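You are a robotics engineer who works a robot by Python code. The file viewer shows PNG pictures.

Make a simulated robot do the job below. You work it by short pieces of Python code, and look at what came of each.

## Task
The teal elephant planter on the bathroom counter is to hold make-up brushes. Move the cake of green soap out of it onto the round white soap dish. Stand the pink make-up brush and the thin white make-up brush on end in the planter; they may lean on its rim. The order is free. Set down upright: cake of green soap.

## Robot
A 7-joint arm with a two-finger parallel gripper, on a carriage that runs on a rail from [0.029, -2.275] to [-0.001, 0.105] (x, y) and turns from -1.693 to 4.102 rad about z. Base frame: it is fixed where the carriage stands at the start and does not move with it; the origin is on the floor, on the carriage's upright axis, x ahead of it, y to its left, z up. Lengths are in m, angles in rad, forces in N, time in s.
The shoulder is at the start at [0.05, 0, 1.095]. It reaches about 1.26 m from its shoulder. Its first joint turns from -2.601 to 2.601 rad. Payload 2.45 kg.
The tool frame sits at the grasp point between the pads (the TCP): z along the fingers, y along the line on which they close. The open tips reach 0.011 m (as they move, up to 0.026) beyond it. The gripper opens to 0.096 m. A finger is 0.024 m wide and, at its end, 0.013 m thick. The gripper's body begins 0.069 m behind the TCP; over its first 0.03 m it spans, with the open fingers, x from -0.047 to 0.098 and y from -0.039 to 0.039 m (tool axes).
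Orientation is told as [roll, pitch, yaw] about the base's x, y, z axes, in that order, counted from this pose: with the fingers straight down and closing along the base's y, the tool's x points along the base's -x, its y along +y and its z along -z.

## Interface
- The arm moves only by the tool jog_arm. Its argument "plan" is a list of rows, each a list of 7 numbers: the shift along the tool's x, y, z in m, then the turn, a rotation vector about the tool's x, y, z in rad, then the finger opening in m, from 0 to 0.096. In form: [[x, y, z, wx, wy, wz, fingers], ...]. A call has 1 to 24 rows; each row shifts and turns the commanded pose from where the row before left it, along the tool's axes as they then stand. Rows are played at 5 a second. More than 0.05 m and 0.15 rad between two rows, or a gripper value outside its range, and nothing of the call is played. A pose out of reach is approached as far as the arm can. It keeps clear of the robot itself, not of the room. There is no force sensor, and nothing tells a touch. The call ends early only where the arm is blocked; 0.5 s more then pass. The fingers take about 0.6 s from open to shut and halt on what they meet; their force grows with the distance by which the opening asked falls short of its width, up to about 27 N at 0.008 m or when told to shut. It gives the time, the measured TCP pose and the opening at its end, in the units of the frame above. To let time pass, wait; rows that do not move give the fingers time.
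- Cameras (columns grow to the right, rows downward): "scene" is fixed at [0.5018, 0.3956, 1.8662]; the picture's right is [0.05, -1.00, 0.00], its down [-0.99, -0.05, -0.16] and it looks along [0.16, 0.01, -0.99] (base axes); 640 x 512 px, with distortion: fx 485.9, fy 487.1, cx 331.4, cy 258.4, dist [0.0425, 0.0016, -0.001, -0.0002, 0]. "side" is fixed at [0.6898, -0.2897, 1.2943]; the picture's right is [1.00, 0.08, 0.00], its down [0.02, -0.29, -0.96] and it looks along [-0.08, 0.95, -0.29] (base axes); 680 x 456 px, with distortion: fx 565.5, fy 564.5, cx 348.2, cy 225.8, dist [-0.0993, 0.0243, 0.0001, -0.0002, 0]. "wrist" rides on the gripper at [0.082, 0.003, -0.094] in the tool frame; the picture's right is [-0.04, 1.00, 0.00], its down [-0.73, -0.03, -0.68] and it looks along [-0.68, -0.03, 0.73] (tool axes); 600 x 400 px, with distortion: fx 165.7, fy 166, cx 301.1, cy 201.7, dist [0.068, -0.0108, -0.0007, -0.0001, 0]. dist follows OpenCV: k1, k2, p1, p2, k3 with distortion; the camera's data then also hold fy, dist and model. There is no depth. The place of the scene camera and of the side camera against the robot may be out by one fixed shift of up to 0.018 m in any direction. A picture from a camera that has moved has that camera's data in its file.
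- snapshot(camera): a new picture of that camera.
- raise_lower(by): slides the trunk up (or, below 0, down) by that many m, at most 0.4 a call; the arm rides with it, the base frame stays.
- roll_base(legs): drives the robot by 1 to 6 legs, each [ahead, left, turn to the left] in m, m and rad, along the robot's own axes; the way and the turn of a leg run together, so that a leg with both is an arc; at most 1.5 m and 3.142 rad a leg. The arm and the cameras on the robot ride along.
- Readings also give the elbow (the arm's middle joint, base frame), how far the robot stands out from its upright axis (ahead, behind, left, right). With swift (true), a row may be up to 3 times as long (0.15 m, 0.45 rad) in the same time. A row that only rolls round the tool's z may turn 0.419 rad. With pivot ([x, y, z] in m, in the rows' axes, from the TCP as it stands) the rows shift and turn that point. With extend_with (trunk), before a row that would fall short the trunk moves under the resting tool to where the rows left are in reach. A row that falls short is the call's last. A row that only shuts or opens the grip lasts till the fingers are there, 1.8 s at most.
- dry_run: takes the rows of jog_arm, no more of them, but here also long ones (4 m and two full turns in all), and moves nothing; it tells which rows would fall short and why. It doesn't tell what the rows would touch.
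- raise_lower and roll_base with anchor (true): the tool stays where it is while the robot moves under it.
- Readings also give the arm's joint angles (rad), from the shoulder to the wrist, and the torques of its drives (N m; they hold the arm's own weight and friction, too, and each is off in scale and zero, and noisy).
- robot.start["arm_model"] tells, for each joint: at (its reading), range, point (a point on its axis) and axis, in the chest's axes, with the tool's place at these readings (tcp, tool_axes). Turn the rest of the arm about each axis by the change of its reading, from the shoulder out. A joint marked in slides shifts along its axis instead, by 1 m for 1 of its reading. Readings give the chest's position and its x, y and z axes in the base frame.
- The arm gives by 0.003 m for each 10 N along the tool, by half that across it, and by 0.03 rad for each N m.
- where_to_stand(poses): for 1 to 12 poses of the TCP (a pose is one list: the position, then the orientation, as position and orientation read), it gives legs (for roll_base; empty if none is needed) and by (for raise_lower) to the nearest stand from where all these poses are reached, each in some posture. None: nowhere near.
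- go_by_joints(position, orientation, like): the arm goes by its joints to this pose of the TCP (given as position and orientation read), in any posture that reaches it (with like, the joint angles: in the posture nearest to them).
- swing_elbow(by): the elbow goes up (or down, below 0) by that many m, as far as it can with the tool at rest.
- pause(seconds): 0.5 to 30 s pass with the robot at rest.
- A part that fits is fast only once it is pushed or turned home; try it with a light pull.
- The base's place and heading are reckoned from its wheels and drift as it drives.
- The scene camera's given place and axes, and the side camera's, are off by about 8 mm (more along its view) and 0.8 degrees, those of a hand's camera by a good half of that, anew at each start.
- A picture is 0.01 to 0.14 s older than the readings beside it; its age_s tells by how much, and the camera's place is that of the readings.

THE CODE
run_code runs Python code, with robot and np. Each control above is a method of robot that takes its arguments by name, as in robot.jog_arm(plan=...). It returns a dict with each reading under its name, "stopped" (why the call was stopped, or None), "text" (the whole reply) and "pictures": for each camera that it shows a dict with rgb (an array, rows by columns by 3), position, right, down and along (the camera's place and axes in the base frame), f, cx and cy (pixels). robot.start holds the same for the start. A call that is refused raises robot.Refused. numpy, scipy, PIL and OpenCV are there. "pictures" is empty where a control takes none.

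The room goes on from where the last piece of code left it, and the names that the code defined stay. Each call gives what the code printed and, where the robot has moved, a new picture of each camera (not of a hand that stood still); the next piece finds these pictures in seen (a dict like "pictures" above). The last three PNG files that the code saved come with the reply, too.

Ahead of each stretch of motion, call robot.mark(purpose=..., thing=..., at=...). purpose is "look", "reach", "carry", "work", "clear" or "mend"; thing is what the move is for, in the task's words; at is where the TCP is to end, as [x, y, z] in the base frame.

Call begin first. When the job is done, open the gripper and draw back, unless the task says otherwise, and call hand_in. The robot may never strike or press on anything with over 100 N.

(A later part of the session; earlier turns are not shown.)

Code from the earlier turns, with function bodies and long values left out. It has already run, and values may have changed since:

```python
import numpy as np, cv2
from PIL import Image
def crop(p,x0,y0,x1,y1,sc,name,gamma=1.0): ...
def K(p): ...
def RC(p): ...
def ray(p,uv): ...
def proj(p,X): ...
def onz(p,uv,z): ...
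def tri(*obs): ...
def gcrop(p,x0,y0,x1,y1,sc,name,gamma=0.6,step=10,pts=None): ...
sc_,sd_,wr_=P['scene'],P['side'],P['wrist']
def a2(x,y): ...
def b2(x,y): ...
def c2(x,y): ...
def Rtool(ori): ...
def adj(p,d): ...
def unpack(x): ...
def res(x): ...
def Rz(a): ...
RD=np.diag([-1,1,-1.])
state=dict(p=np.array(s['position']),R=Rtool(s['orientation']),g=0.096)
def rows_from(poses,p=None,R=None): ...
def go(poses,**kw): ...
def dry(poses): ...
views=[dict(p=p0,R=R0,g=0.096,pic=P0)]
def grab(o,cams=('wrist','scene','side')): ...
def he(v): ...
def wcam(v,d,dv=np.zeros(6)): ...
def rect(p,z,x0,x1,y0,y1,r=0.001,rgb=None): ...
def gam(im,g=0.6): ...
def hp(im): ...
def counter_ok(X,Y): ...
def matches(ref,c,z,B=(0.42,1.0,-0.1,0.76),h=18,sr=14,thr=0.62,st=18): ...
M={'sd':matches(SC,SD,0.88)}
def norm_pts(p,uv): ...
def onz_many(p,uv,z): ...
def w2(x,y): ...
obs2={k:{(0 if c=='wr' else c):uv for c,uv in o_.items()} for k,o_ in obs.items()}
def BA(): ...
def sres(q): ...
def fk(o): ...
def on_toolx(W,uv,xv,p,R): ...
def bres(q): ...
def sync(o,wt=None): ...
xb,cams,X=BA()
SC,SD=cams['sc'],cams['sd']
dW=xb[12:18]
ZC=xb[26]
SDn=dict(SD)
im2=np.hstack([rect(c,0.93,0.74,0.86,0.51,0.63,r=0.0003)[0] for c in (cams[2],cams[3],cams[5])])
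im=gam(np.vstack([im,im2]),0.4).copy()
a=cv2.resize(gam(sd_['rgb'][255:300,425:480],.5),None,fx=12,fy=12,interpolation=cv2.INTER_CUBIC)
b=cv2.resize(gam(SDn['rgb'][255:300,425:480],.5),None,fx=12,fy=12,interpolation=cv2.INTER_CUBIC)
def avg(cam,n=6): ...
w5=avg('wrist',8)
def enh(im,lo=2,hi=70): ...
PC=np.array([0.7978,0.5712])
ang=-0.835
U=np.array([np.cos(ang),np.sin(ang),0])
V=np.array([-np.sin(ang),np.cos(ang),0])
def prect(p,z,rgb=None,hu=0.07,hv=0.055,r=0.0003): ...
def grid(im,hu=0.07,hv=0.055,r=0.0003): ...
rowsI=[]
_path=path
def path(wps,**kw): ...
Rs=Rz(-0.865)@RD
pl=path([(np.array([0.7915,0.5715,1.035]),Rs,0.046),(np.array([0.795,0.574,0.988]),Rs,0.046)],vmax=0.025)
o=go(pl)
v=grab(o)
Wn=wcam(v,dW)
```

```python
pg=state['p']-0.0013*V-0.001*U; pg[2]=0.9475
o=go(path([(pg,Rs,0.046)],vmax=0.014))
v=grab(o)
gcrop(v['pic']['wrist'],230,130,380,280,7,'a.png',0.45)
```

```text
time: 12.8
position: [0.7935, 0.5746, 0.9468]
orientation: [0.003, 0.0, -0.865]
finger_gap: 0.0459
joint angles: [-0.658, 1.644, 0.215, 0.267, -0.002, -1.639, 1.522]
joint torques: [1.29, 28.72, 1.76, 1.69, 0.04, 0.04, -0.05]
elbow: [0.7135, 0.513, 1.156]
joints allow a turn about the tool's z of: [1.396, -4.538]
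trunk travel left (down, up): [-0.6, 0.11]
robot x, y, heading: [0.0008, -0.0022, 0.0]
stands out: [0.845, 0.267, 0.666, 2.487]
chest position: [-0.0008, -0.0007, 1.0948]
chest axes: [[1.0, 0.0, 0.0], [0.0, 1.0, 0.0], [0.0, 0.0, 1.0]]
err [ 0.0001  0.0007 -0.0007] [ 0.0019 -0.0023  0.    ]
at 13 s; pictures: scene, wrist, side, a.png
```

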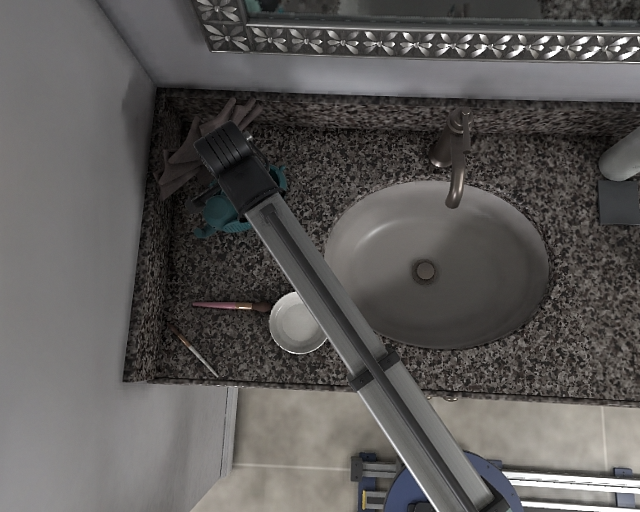

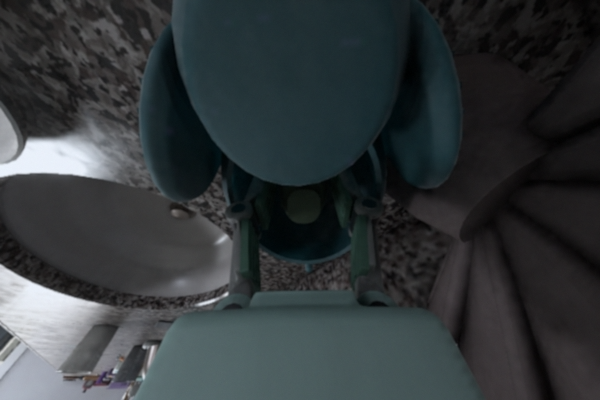

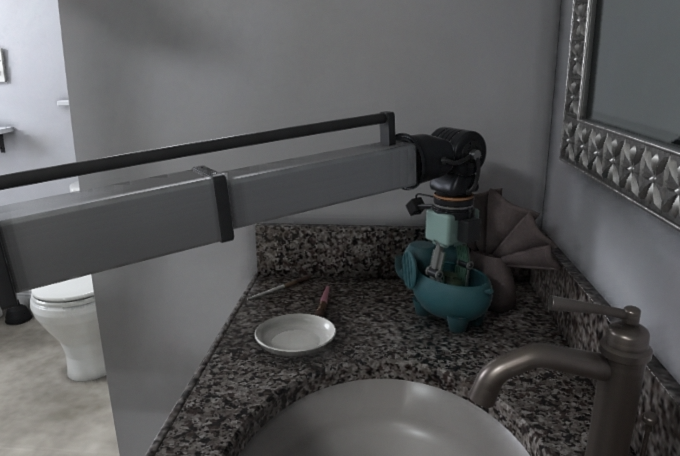

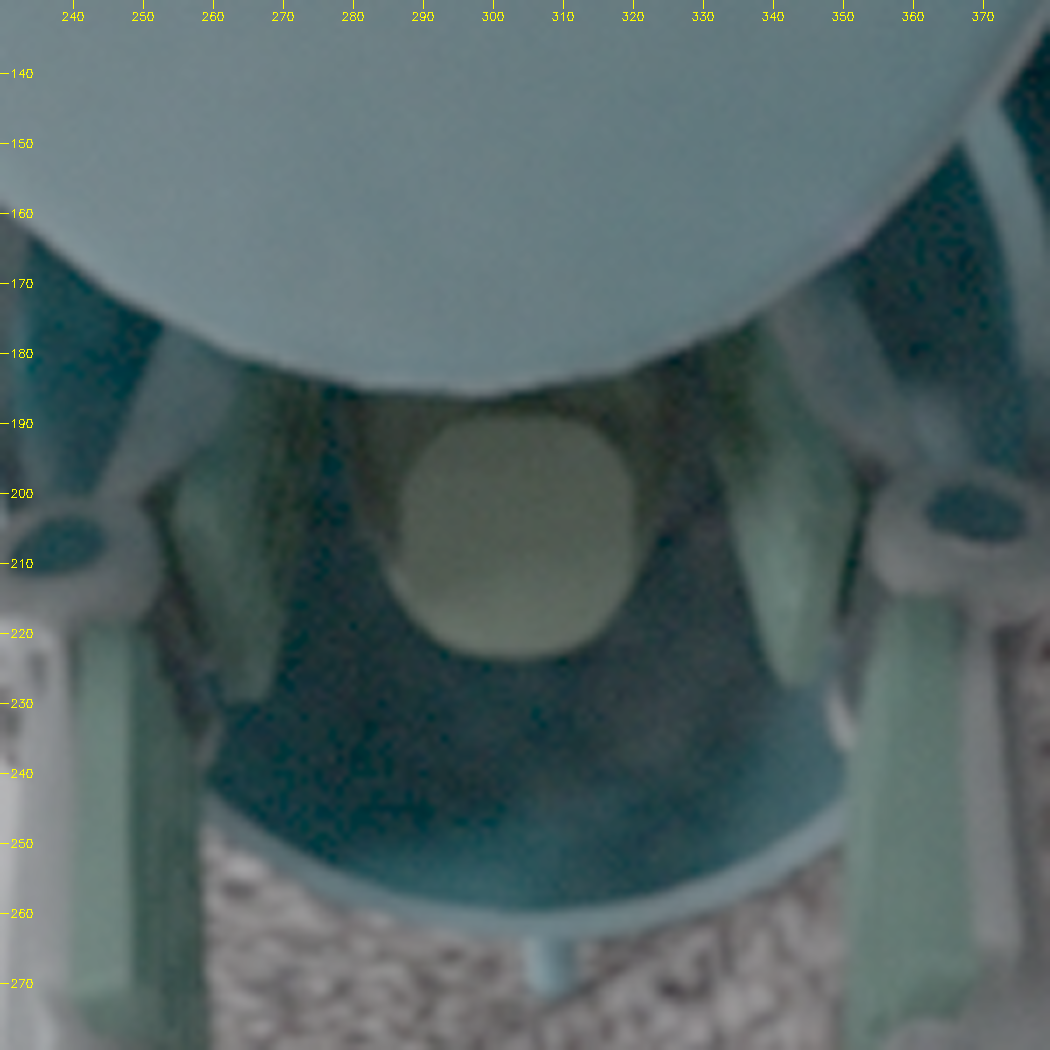

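```python
o=go([(pg,Rs,0.026)]); vgrasp=dict(p=np.array(o['position']),R=Rtool(o['orientation']))
if 0.033<o['finger_gap']<0.043:
    robot.mark(purpose='carry',thing='cake of green soap',at=[0.553,0.461,0.925])
    o=go(path([(pg+0.002*U+[0,0,0.015],Rs,0.026),(pg+0.006*U+[0,0,0.04],Rs,0.026),(pg+0.006*U+[0,0,0.085],Rs,0.026)],vmax=0.022))
v=grab(o)
gcrop(v['pic']['wrist'],230,100,380,250,7,'a.png',0.45)
gcrop(v['pic']['side'],385,200,515,340,7,'b.png',0.5)
```

```text
time: 13.3
position: [0.7935, 0.5743, 0.9468]
orientation: [0.003, 0.0, -0.865]
finger_gap: 0.0358
joint angles: [-0.658, 1.644, 0.215, 0.267, -0.002, -1.641, 1.522]
joint torques: [0.56, 29.75, 2.62, 2.56, 0.06, 0.17, -0.02]
elbow: [0.7135, 0.513, 1.156]
joints allow a turn about the tool's z of: [1.396, -4.538]
trunk travel left (down, up): [-0.6, 0.11]
robot x, y, heading: [0.0008, -0.0022, 0.0]
stands out: [0.845, 0.267, 0.666, 2.487]
chest position: [-0.0008, -0.0007, 1.0948]
chest axes: [[1.0, 0.0, 0.0], [0.0, 1.0, 0.0], [0.0, 0.0, 1.0]]
err [ 0.0001  0.0004 -0.0007] [ 0.0019 -0.0023  0.    ]
time: 15.0
position: [0.7967, 0.5699, 1.0328]
orientation: [0.003, 0.0, -0.865]
finger_gap: 0.0358
joint angles: [-0.651, 1.733, 0.22, 0.271, -0.002, -1.73, 1.515]
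joint torques: [0.82, 30.73, 6.33, 5.31, 0.09, 0.0, -0.03]
elbow: [0.7155, 0.5087, 1.234]
joints allow a turn about the tool's z of: [1.396, -4.363]
trunk travel left (down, up): [-0.6, 0.11]
robot x, y, heading: [0.0008, -0.0022, 0.0]
stands out: [0.848, 0.267, 0.661, 2.487]
chest position: [-0.0007, -0.0007, 1.0948]
chest axes: [[1.0, 0.0, -0.0001], [0.0, 1.0, 0.0], [0.0001, 0.0, 1.0]]
err [-0.0007  0.0005  0.0003] [ 0.0019 -0.0023  0.    ]
at 15 s; pictures: scene, wrist, side, a.png, b.png
```

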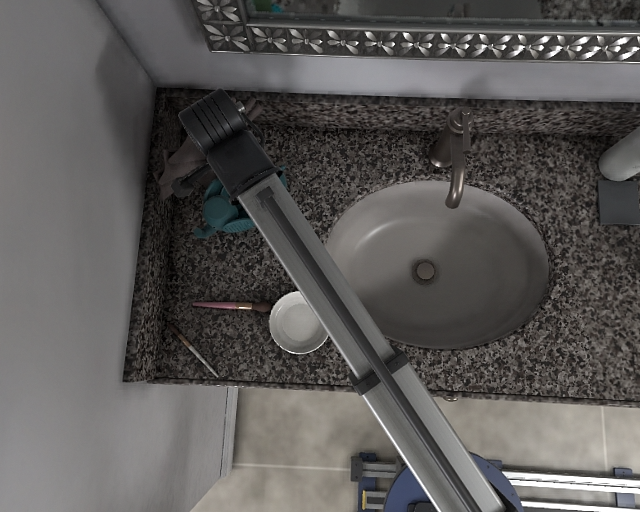

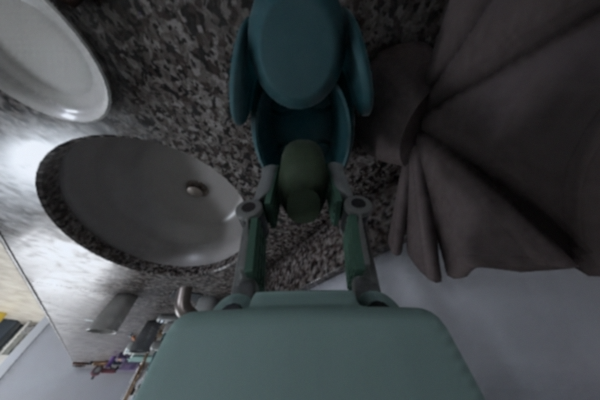

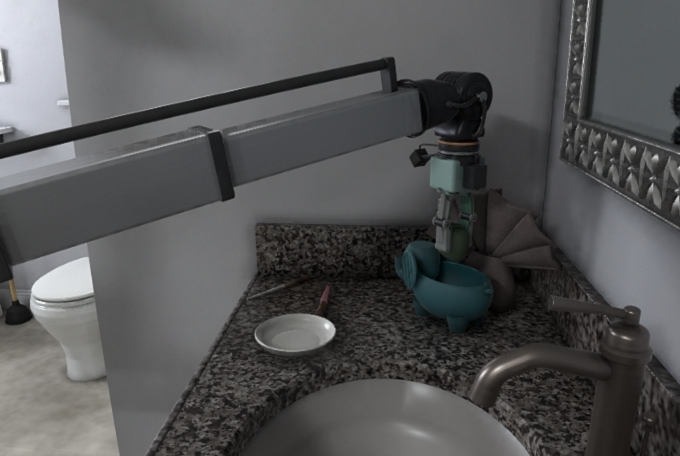

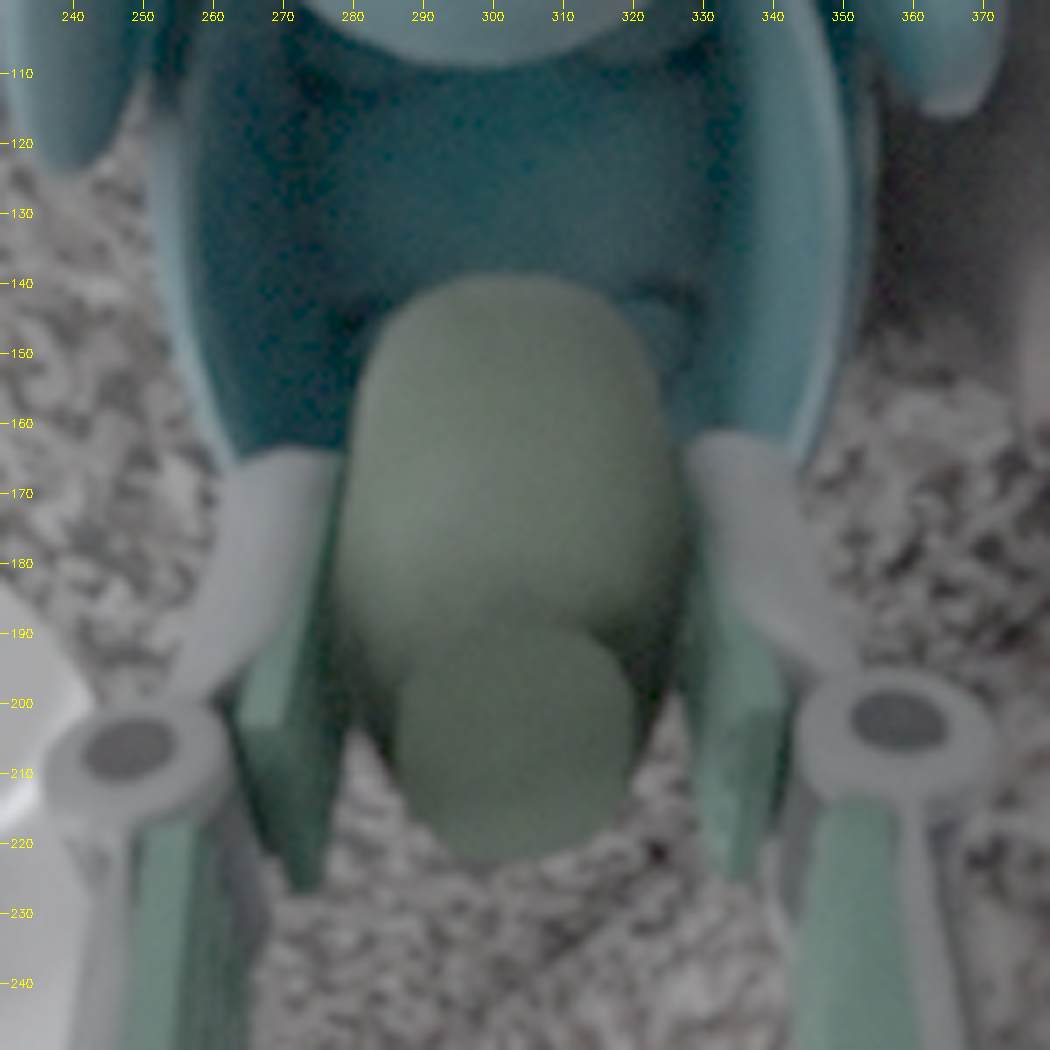

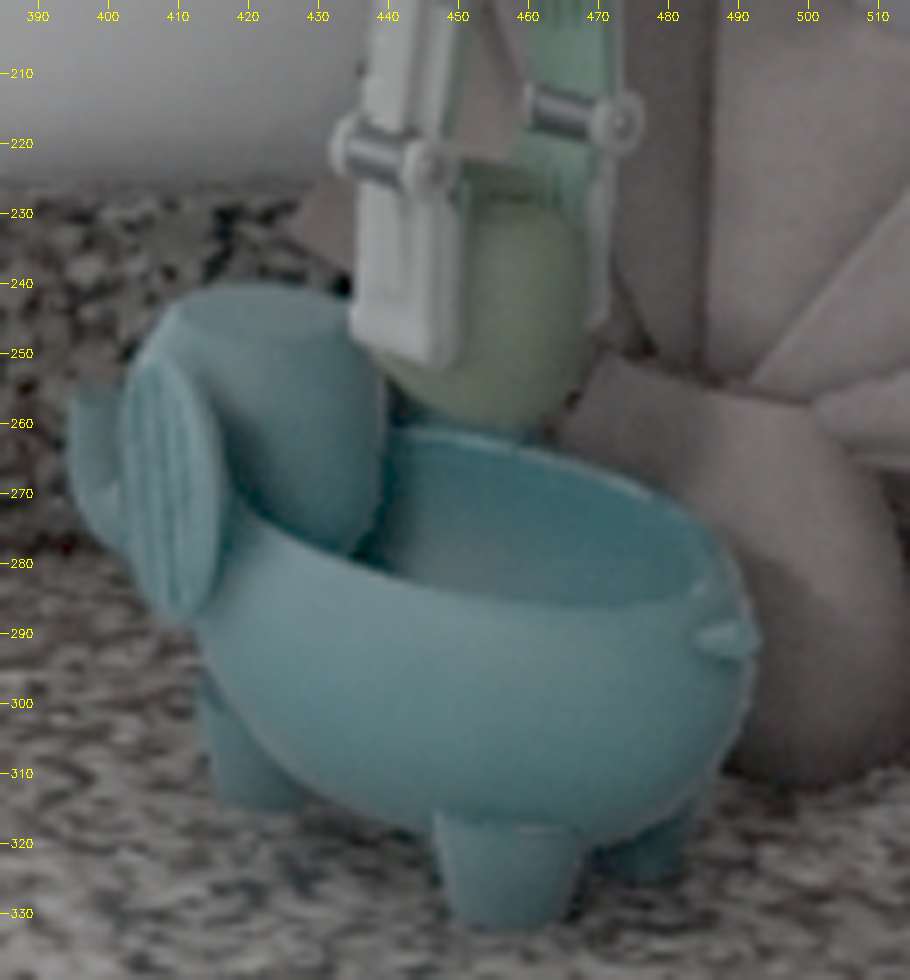

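```python
o=go(path([(np.array([0.785,0.555,1.055]),Rz(-0.89)@RD,0.026),(np.array([0.75,0.525,1.062]),Rz(-0.97)@RD,0.026)],vmax=0.025))
v=grab(o); Wn=wcam(v,dW); wE=avg('wrist',8); iE=len(views)-1
Wn['rgb']=wE.astype(np.uint8); gcrop(Wn,280,50,440,210,7,'a.png',0.45)
Image.fromarray(np.hstack([grid(enh(prect(Wn,z,wE),2,60)) for z in (0.895,0.905)])).save('b.png')
```

```text
time: 16.6
position: [0.7495, 0.5262, 1.0625]
orientation: [0.006, -0.001, -0.964]
finger_gap: 0.0358
joint angles: [-0.646, 1.778, 0.192, 0.241, -0.002, -1.772, 1.611]
joint torques: [0.97, 27.9, 7.3, 6.01, 0.06, -0.01, -0.01]
elbow: [0.6693, 0.4684, 1.2597]
joints allow a turn about the tool's z of: [1.396, -4.538]
trunk travel left (down, up): [-0.6, 0.11]
robot x, y, heading: [0.0008, -0.0022, 0.0]
stands out: [0.8, 0.267, 0.623, 2.487]
chest position: [-0.0007, -0.0006, 1.0948]
chest axes: [[1.0, 0.0, -0.0001], [0.0, 1.0, -0.0001], [0.0001, 0.0001, 1.0]]
err [-0.0005  0.0012  0.0005] [ 0.0026 -0.0055  0.006 ]
at 17 s; pictures: scene, wrist, side, a.png, b.png
```

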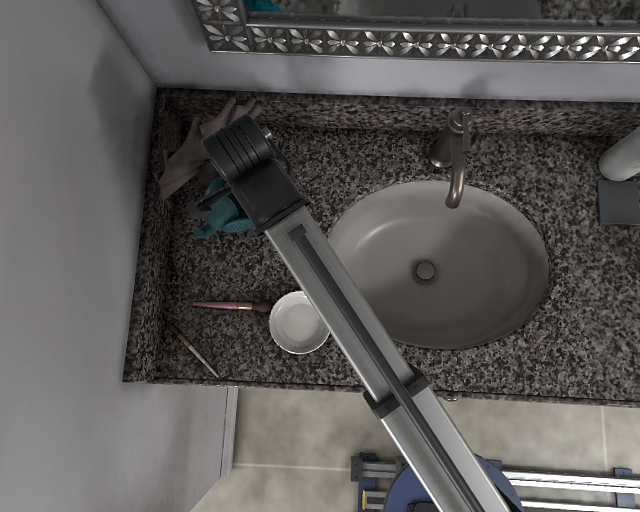

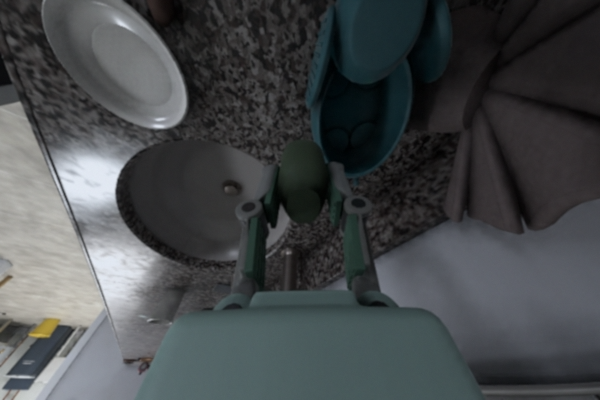

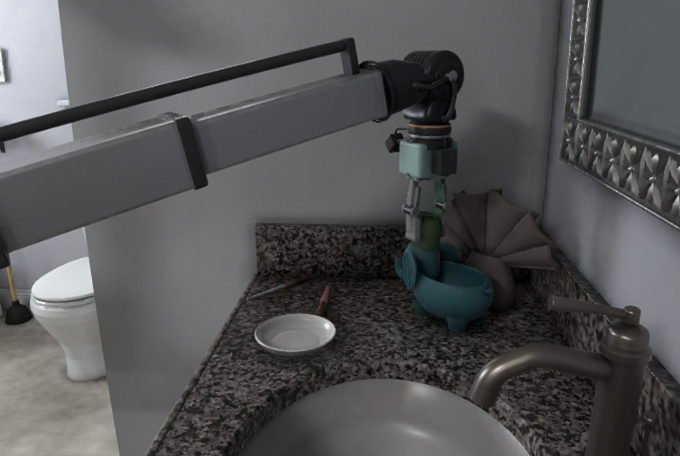

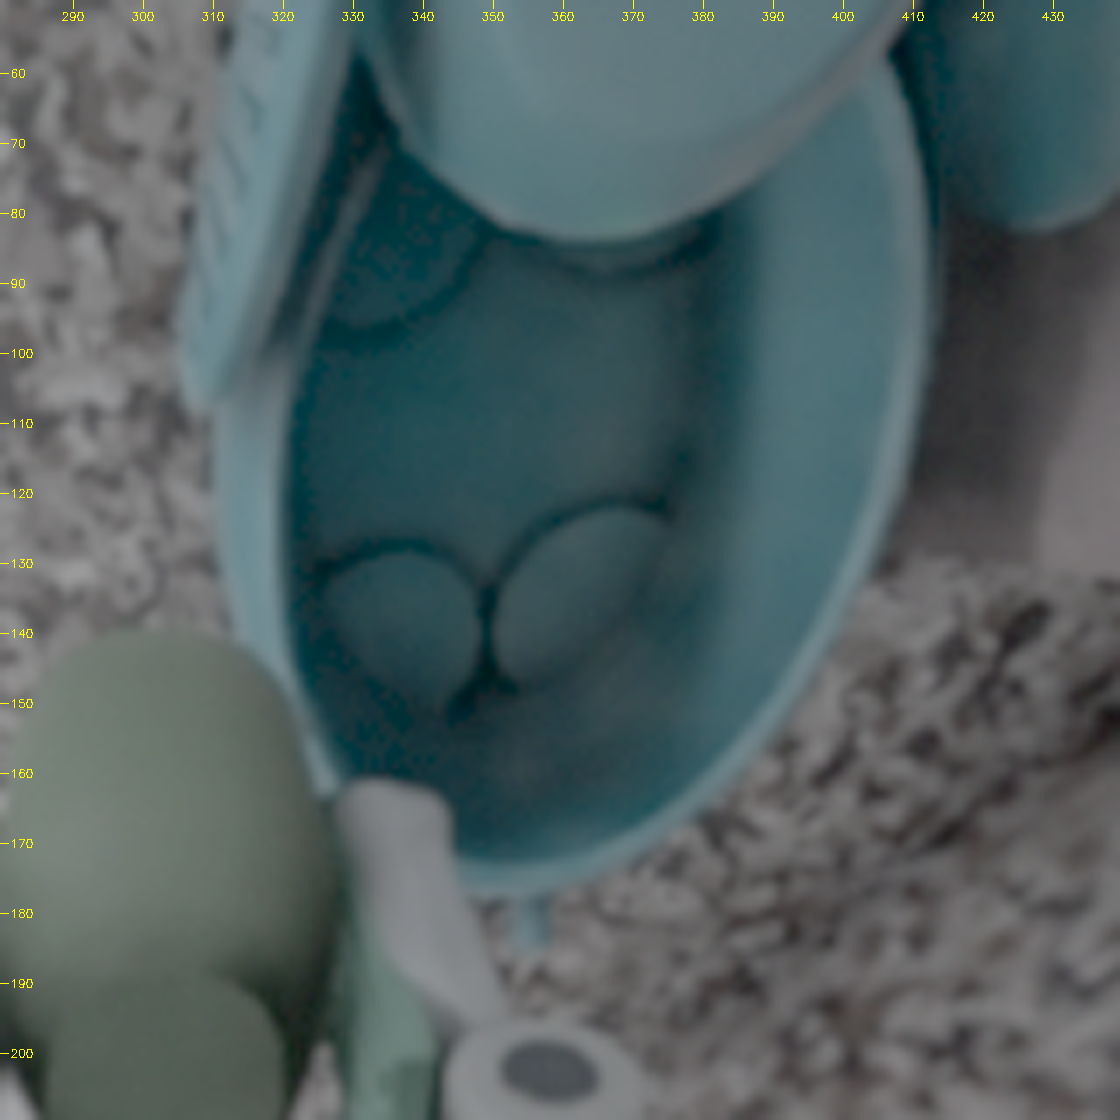

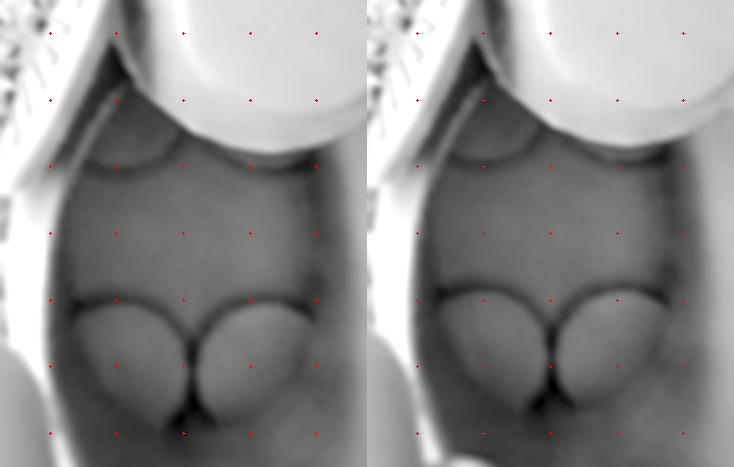

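```python
Rd=Rz(0.25)@RD
pl=path([(np.array([0.62,0.475,1.035]),Rz(-0.15)@RD,0.026),(np.array([0.562,0.4625,0.99]),Rz(0.2)@RD,0.026),(np.array([0.554,0.461,0.948]),Rd,0.026)],vmax=0.035,wmax=0.13)
dry(pl)
o=go(pl)
v=grab(o); Wn=wcam(v,dW)
gcrop(v['pic']['side'],240,250,350,370,8,'a.png',0.7)
gcrop(v['pic']['wrist'],180,40,600,260,3,'b.png',0.6,step=20)
gcrop(v['pic']['scene'],185,150,300,250,9,'c.png',0.5)
```

```text
13 every row is in reach
time: 19.7
position: [0.553, 0.4617, 0.947]
orientation: [0.001, -0.006, 0.247]
finger_gap: 0.0358
joint angles: [-0.742, 1.67, 0.089, 0.136, -0.002, -1.665, 0.494]
joint torques: [0.38, 21.68, 4.0, 2.94, 0.08, 0.17, -0.04]
elbow: [0.4778, 0.3933, 1.1526]
joints allow a turn about the tool's z of: [2.443, -3.491]
trunk travel left (down, up): [-0.6, 0.11]
robot x, y, heading: [0.0008, -0.0022, 0.0]
stands out: [0.605, 0.267, 0.513, 2.487]
chest position: [-0.0008, -0.0007, 1.0948]
chest axes: [[1.0, 0.0, 0.0], [0.0, 1.0, 0.0], [0.0, 0.0, 1.0]]
err [-0.001   0.0007 -0.001 ] [ 0.0024 -0.0056 -0.003 ]
at 20 s; pictures: scene, wrist, side, a.png, b.png, c.png
```

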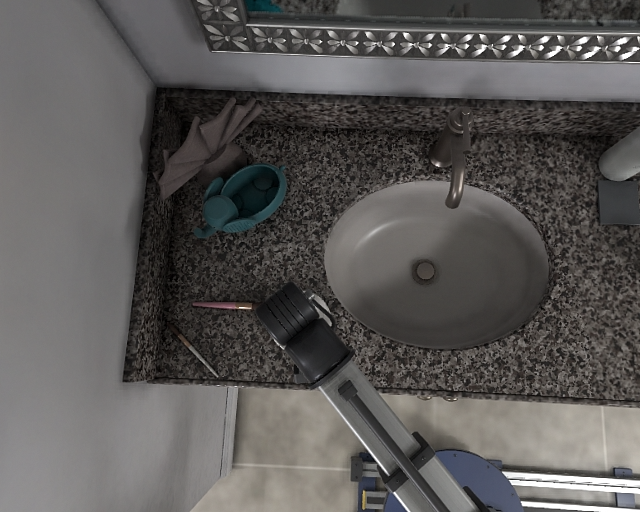

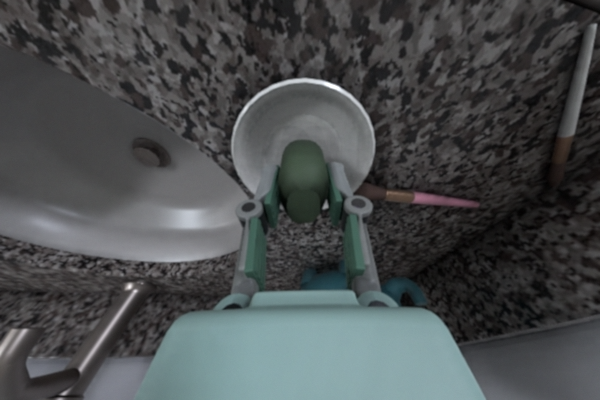

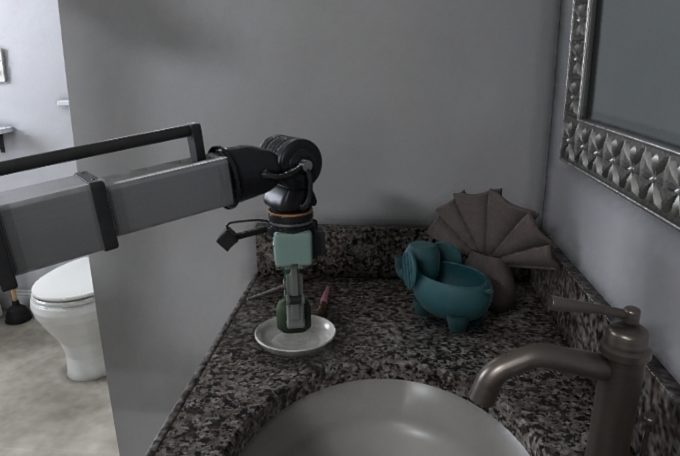

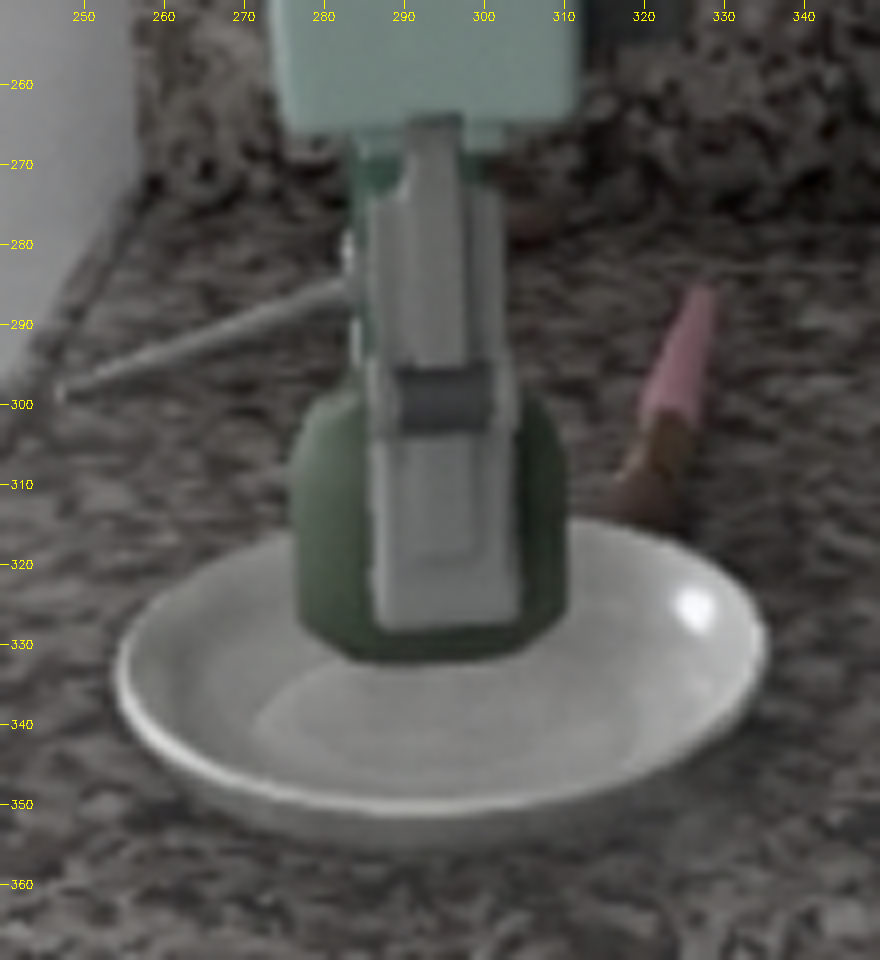

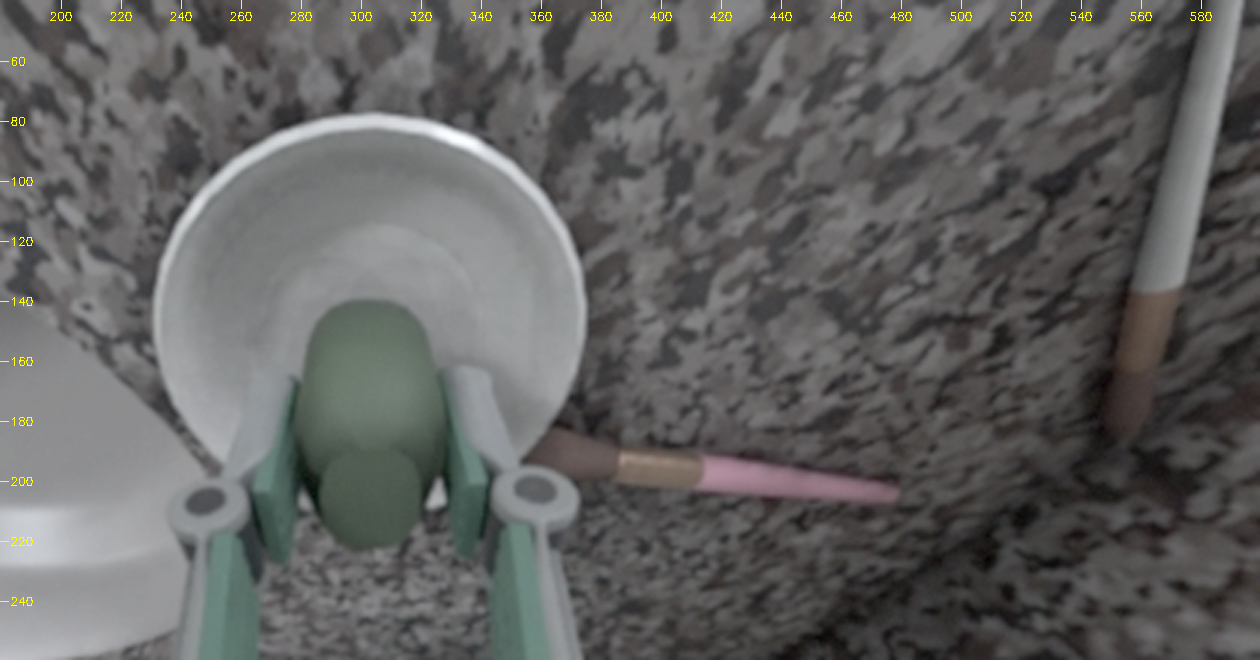

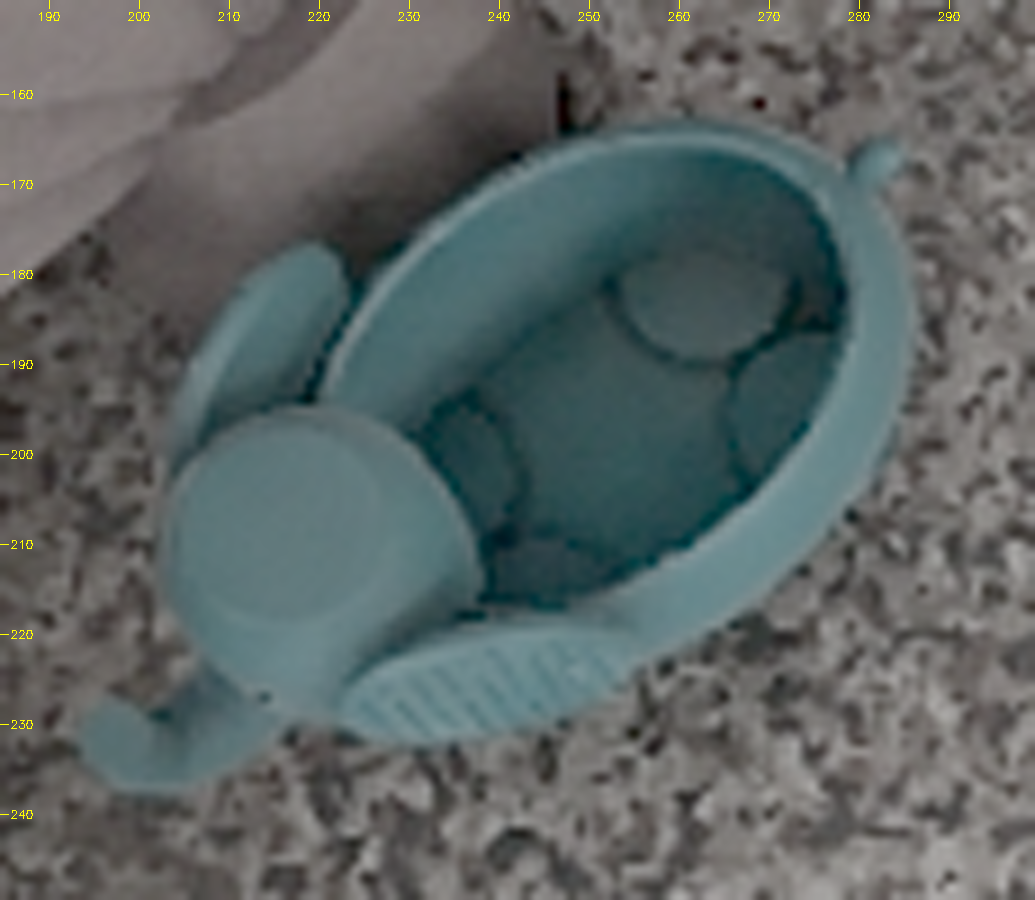

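```python
iD=len(views)-1
for i in range(6,len(views)):
    M[i]=matches(SC,wcam(views[i],dW),ZC); 
print({k:len(m) for k,m in M.items()})
obs2['pe'][iD]=(479.5,204.3); obs2['wt'][iD]=(591.5,24.5); obs2['wf'][iD]=(565.5,136.5)
obs2['wf']['sc']=a2(200,1066); obs2['wf']['sd']=b2(221,463)
obs2['pf']={'sc':a2(383,902),'sd':(323,302),iD:(413.5,196.3)}
obs2['pb']={'sc':a2(449,904),iD:(386,195.3)}
obs2['wb']={'sc':a2(115,980),'sd':b2(322,427),iD:(553,186)}
X.update(pf=np.array([.577,.59,.886]),pb=np.array([.577,.56,.886]),wb=np.array([.53,.72,.883]))
xb,cams,X=BA(); SC,SD=cams['sc'],cams['sd']; dW=xb[12:18]; ZC=xb[26]
pD=views[iD]['p']+xb[27+6*iD:30+6*iD]; RDd=views[iD]['R']
for zz in (0.040,0.042,0.044,0.046):
    print(zz,proj(SD,[pD+RDd@np.array([0,-0.011,zz]),pD+RDd@np.array([0,-0.031,0.0255])]))
th=np.linspace(0,2*np.pi,40)
SDn=dict(SD); SDn['rgb']=views[iD]['pic']['side']['rgb']
def ce(im,lo,hi): 
    g=im.astype(np.float32).mean(2); return (255*np.clip((g-lo)/(hi-lo),0,1)).astype(np.uint8)
rowsI=[]
for z in (0.880,0.884,0.888):
    r_=[]
    for c in (SC,SD,cams[iD],cams[iE]):
        im=rect(c,z,0.484,0.624,0.391,0.531,r=0.0004)[0]; m=np.median(im[150:200,120:230]) if c is not cams[iD] else 135
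        im=np.dstack([ce(im,m-30,m+30)]*3).copy()
        for t in th: cv2.circle(im,(int(175+0.034/0.0004*np.cos(t)),int(175+0.034/0.0004*np.sin(t))),1,(255,0,0),-1)
        r_.append(im)
    rowsI.append(np.hstack(r_))
Image.fromarray(np.vstack(rowsI)).save('a.png')
```

```text
{'sd': 258, 0: 147, 1: 155, 2: 114, 3: 44, 4: 42, 5: 129, 6: 95, 7: 36, 8: 88, 9: 120, 10: 201}
cost 434.5617732909459 3049
[ 0.0011 -0.0135 -0.0067  0.0164 -0.0223  0.0067]
[ 0.0037 -0.011   0.0034  0.0046 -0.0011 -0.0025]
[-0.0055 -0.0012  0.0061 -0.0045  0.003   0.0055]
[ 0.0114  0.0488  0.0498  0.0107 -0.0322  0.0017 -0.0096 -0.001   0.8788]
[[-0.0028  0.0009 -0.0001 -0.0008 -0.0025 -0.0018]
 [ 0.     -0.0003  0.0001  0.0001  0.0022  0.0002]
 [ 0.0007  0.0016  0.0012  0.0002 -0.0004  0.    ]
 [-0.0008 -0.0001 -0.0006 -0.001   0.0021  0.0001]
 [-0.0009 -0.0004  0.0002 -0.      0.0006  0.0003]
 [ 0.0007  0.0003  0.0004  0.0006  0.0012  0.0001]
 [ 0.0006  0.0005 -0.0001 -0.0006  0.0008 -0.0003]
 [ 0.0001 -0.0003  0.0001  0.0002 -0.0022  0.0005]
 [ 0.0001 -0.0004 -0.0002  0.0004 -0.0013  0.0012]
 [-0.0007 -0.0004  0.      0.0025 -0.0007 -0.0022]
 [ 0.0012 -0.0002 -0.0009  0.0011 -0.0005  0.0012]]
wt [0.4405 0.6165 0.881 ] {'sc': [-0.1, -0.1], 'sd': [0.3, -0.1], 10: [-0.0, -0.1]}
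wf [0.4967 0.6778 0.8847] {'sc': [-0.2, -0.7], 'sd': [-1.0, -0.3], 10: [-0.1, -0.1]}
pe [0.5781 0.6833 0.8839] {'sc': [-0.4, 0.2], 'sd': [-0.5, 0.1], 10: [-0.2, 0.3]}
dish [0.5542 0.462  0.9   ] {'sc': [-0.0, -0.1], 'sd': [-0.1, 0.0]}
tail [0.8508 0.5135 0.957 ] {'sc': [0.2, -0.8], 'sd': [-0.3, -1.0], 0: [0.3, 0.4], 1: [-0.7, 0.8], 2: [-0.3, 0.4], 3: [-0.2, -0.7], 4: [0.3, -0.8]}
soap [0.7978 0.5724 0.9567] {'sc': [-1.0, -0.1], 'sd': [-0.0, 0.3], 0: [-0.0, -0.4], 1: [-1.7, 0.2], 2: [1.3, 0.2]}
trunk [0.7095 0.6654 0.9527] {'sc': [0.0, 0.1], 'sd': [0.1, -0.0]}
head [0.7483 0.622  0.992 ] {'sc': [0.0, -1.1], 'sd': [-0.8, 0.2]}
cornerTop [0.43   0.7564 0.9816] {'sc': [0.1, 0.3], 'sd': [0.3, -0.0]}
pf [0.5795 0.5974 0.8877] {'sc': [-1.6, 0.4], 'sd': [-0.9, 0.6], 10: [-0.4, 0.9]}
pb [0.5796 0.5618 0.8926] {'sc': [-0.8, 0.6], 10: [-0.4, 0.2]}
wb [0.5391 0.724  0.8871] {'sc': [-0.1, -2.1], 'sd': [-0.6, -0.7], 10: [-0.1, -0.3]}
0.04 [[295.1976 331.3559]
 [295.9873 328.6974]]
0.042 [[295.2437 332.5561]
 [295.9873 328.6974]]
0.044 [[295.2898 333.7543]
 [295.9873 328.6974]]
0.046 [[295.3358 334.9505]
 [295.9873 328.6974]]
at 20 s; pictures: a.png
```

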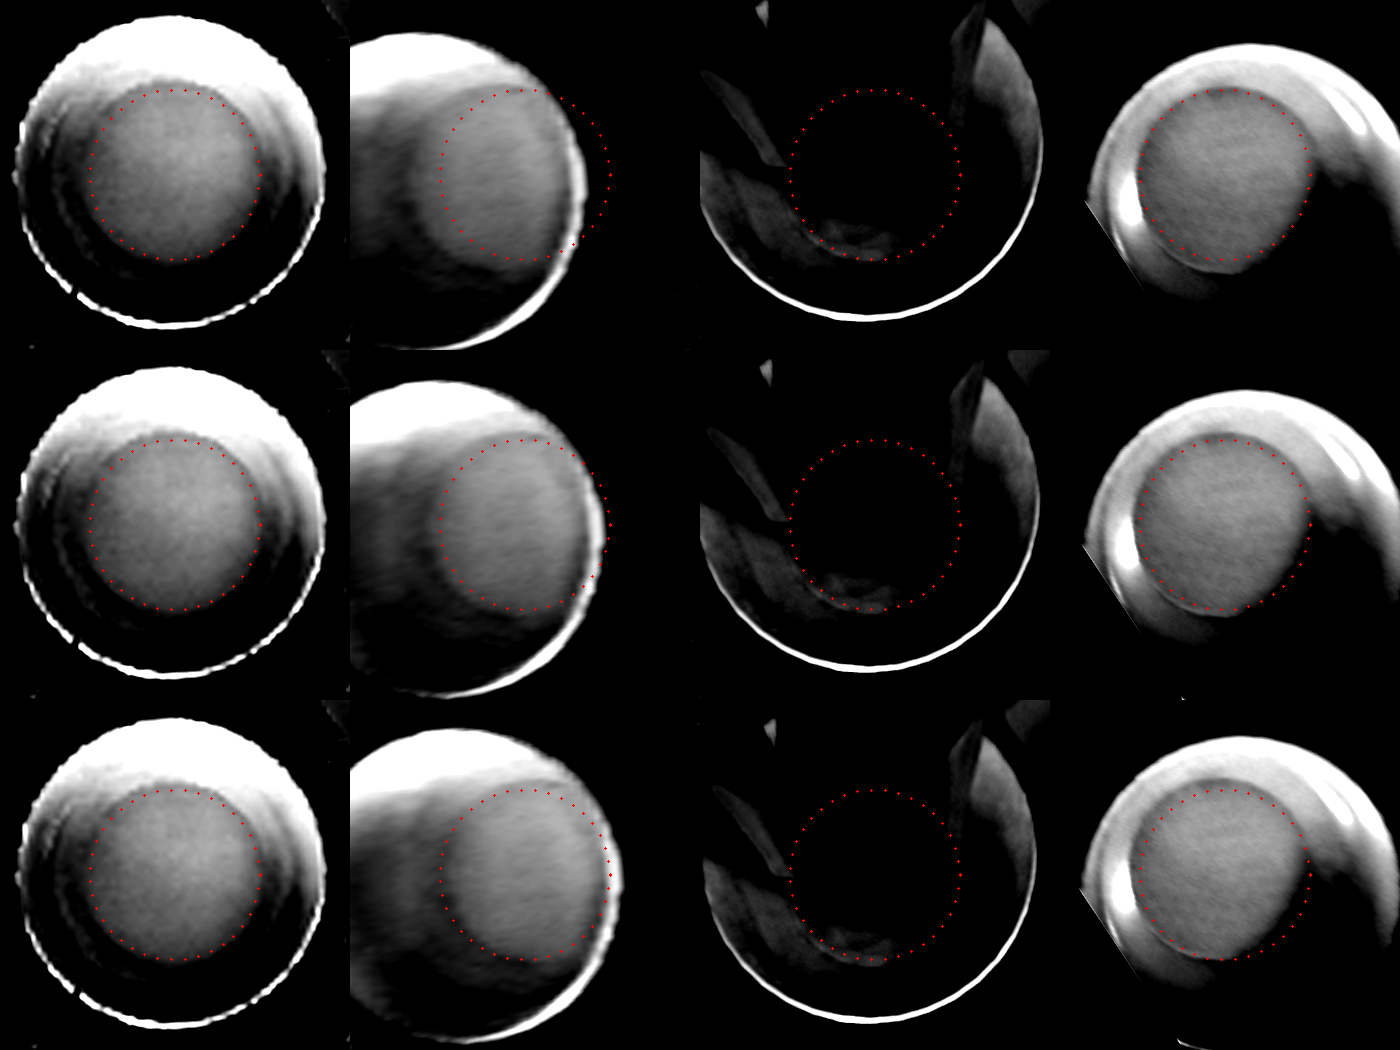

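```python
o=go(path([(np.array([0.5545,0.461,0.9275]),Rd,0.026)],vmax=0.009))
v=grab(o)
gcrop(v['pic']['side'],240,250,350,370,8,'a.png',0.7)
```

```text
time: 20.9
position: [0.5534, 0.4614, 0.9292]
orientation: [0.001, -0.005, 0.247]
finger_gap: 0.0358
joint angles: [-0.742, 1.644, 0.089, 0.134, 0.0, -1.639, 0.494]
joint torques: [1.56, 17.06, 2.47, 2.2, -0.06, 0.3, -0.05]
elbow: [0.4785, 0.3937, 1.14]
joints allow a turn about the tool's z of: [2.443, -3.491]
trunk travel left (down, up): [-0.6, 0.11]
robot x, y, heading: [0.0008, -0.0022, 0.0]
stands out: [0.606, 0.267, 0.514, 2.487]
chest position: [-0.0012, -0.001, 1.095]
chest axes: [[1.0, 0.0, 0.0004], [0.0, 1.0, 0.0003], [-0.0004, -0.0003, 1.0]]
err [-0.0011  0.0004  0.0017] [ 0.0022 -0.0046 -0.003 ]
at 21 s; pictures: scene, wrist, side, a.png
```

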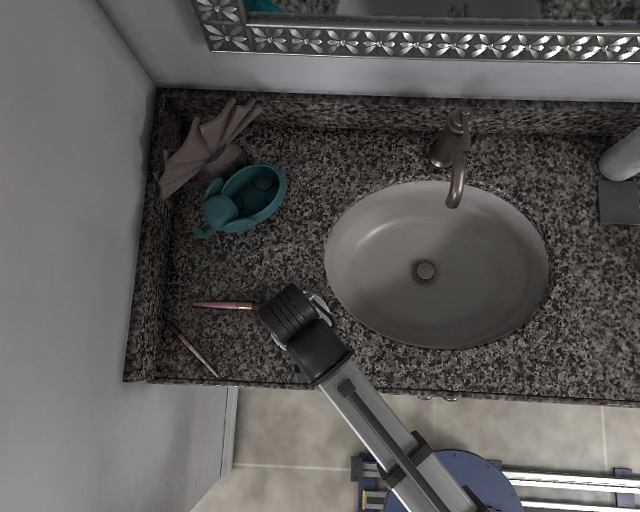

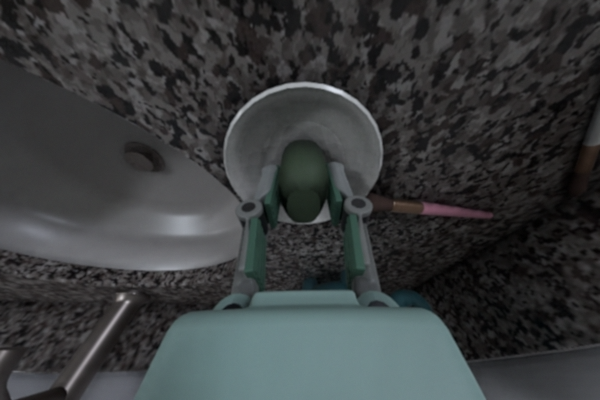

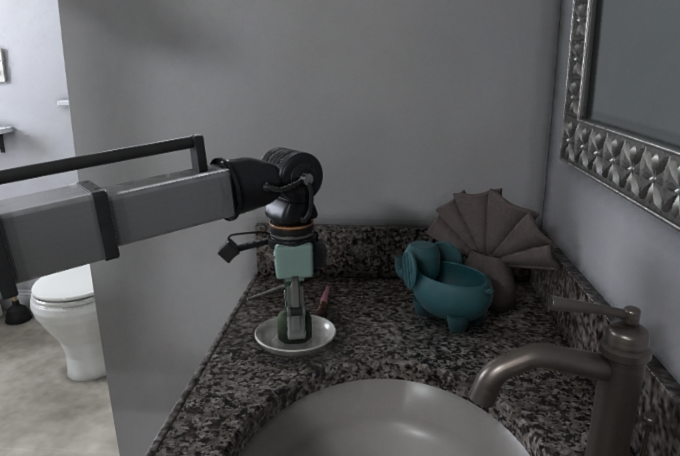

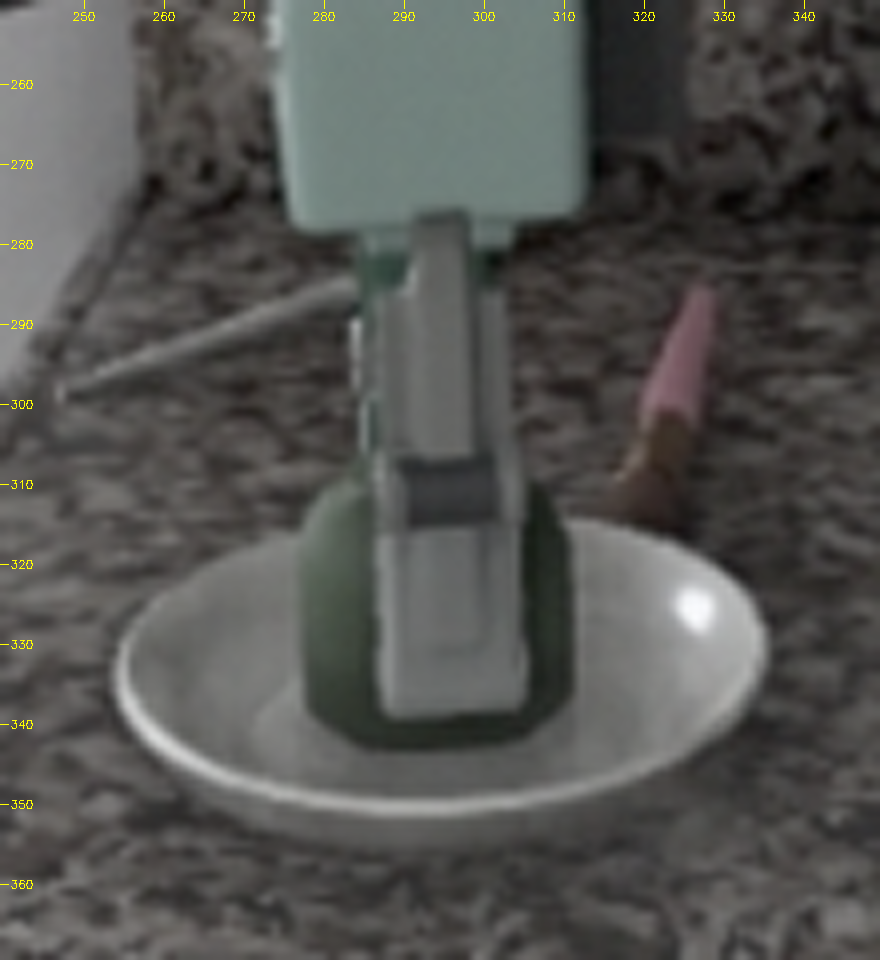

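```python
def rgrid(c,z,x0,x1,y0,y1,r,g=0.6,st=0.02,rgb=None):
    im,xs,ys=rect(c,z,x0,x1,y0,y1,r=r,rgb=rgb); im=gam(im,g).copy()
    for a in np.arange(np.ceil(x0/st)*st,x1,st):
        cv2.putText(im,'%.2f'%a,(0,int((x1-a)/r)+4),0,0.35,(255,255,0),1)
        for b in np.arange(np.ceil(y0/st)*st,y1,st): cv2.circle(im,(int(round((y1-b)/r)),int(round((x1-a)/r))),1,(255,0,0),-1)
    for b in np.arange(np.ceil(y0/st)*st,y1,st): cv2.putText(im,'%.2f'%b,(int((y1-b)/r)-12,10),0,0.35,(255,255,0),1)
    return im
Image.fromarray(np.hstack([rgrid(c,0.884,0.41,0.62,0.51,0.78,0.0004) for c in (SC,cams[iD])])).save('a.png')
Image.fromarray(np.hstack([rgrid(c,z,0.40,0.80,0.68,0.80,0.0005) for c,z in ((SC,0.879),(SC,0.9816),(cams[iD],0.879),(SD,0.879))])).save('b.png')
for uv in [(256.5,223.5),(300,224),(350,224.7),(420,226)]: print([onz(SD,uv,z) for z in (0.9816,)])
for uv in [(258,274),(300,276),(350,277.5)]: print('base',onz(SD,uv,ZC))
gcrop(SC,110,230,200,400,6,'c.png',0.6)
```

```text
[array([0.4304, 0.7561, 0.9816])]
[array([0.5171, 0.7597, 0.9816])]
[array([0.6159, 0.7628, 0.9816])]
[array([0.7531, 0.765 , 0.9816])]
base [0.4315 0.744  0.8788]
base [0.5177 0.7405 0.8788]
base [0.6178 0.7406 0.8788]
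at 21 s; pictures: a.png, b.png, c.png
```

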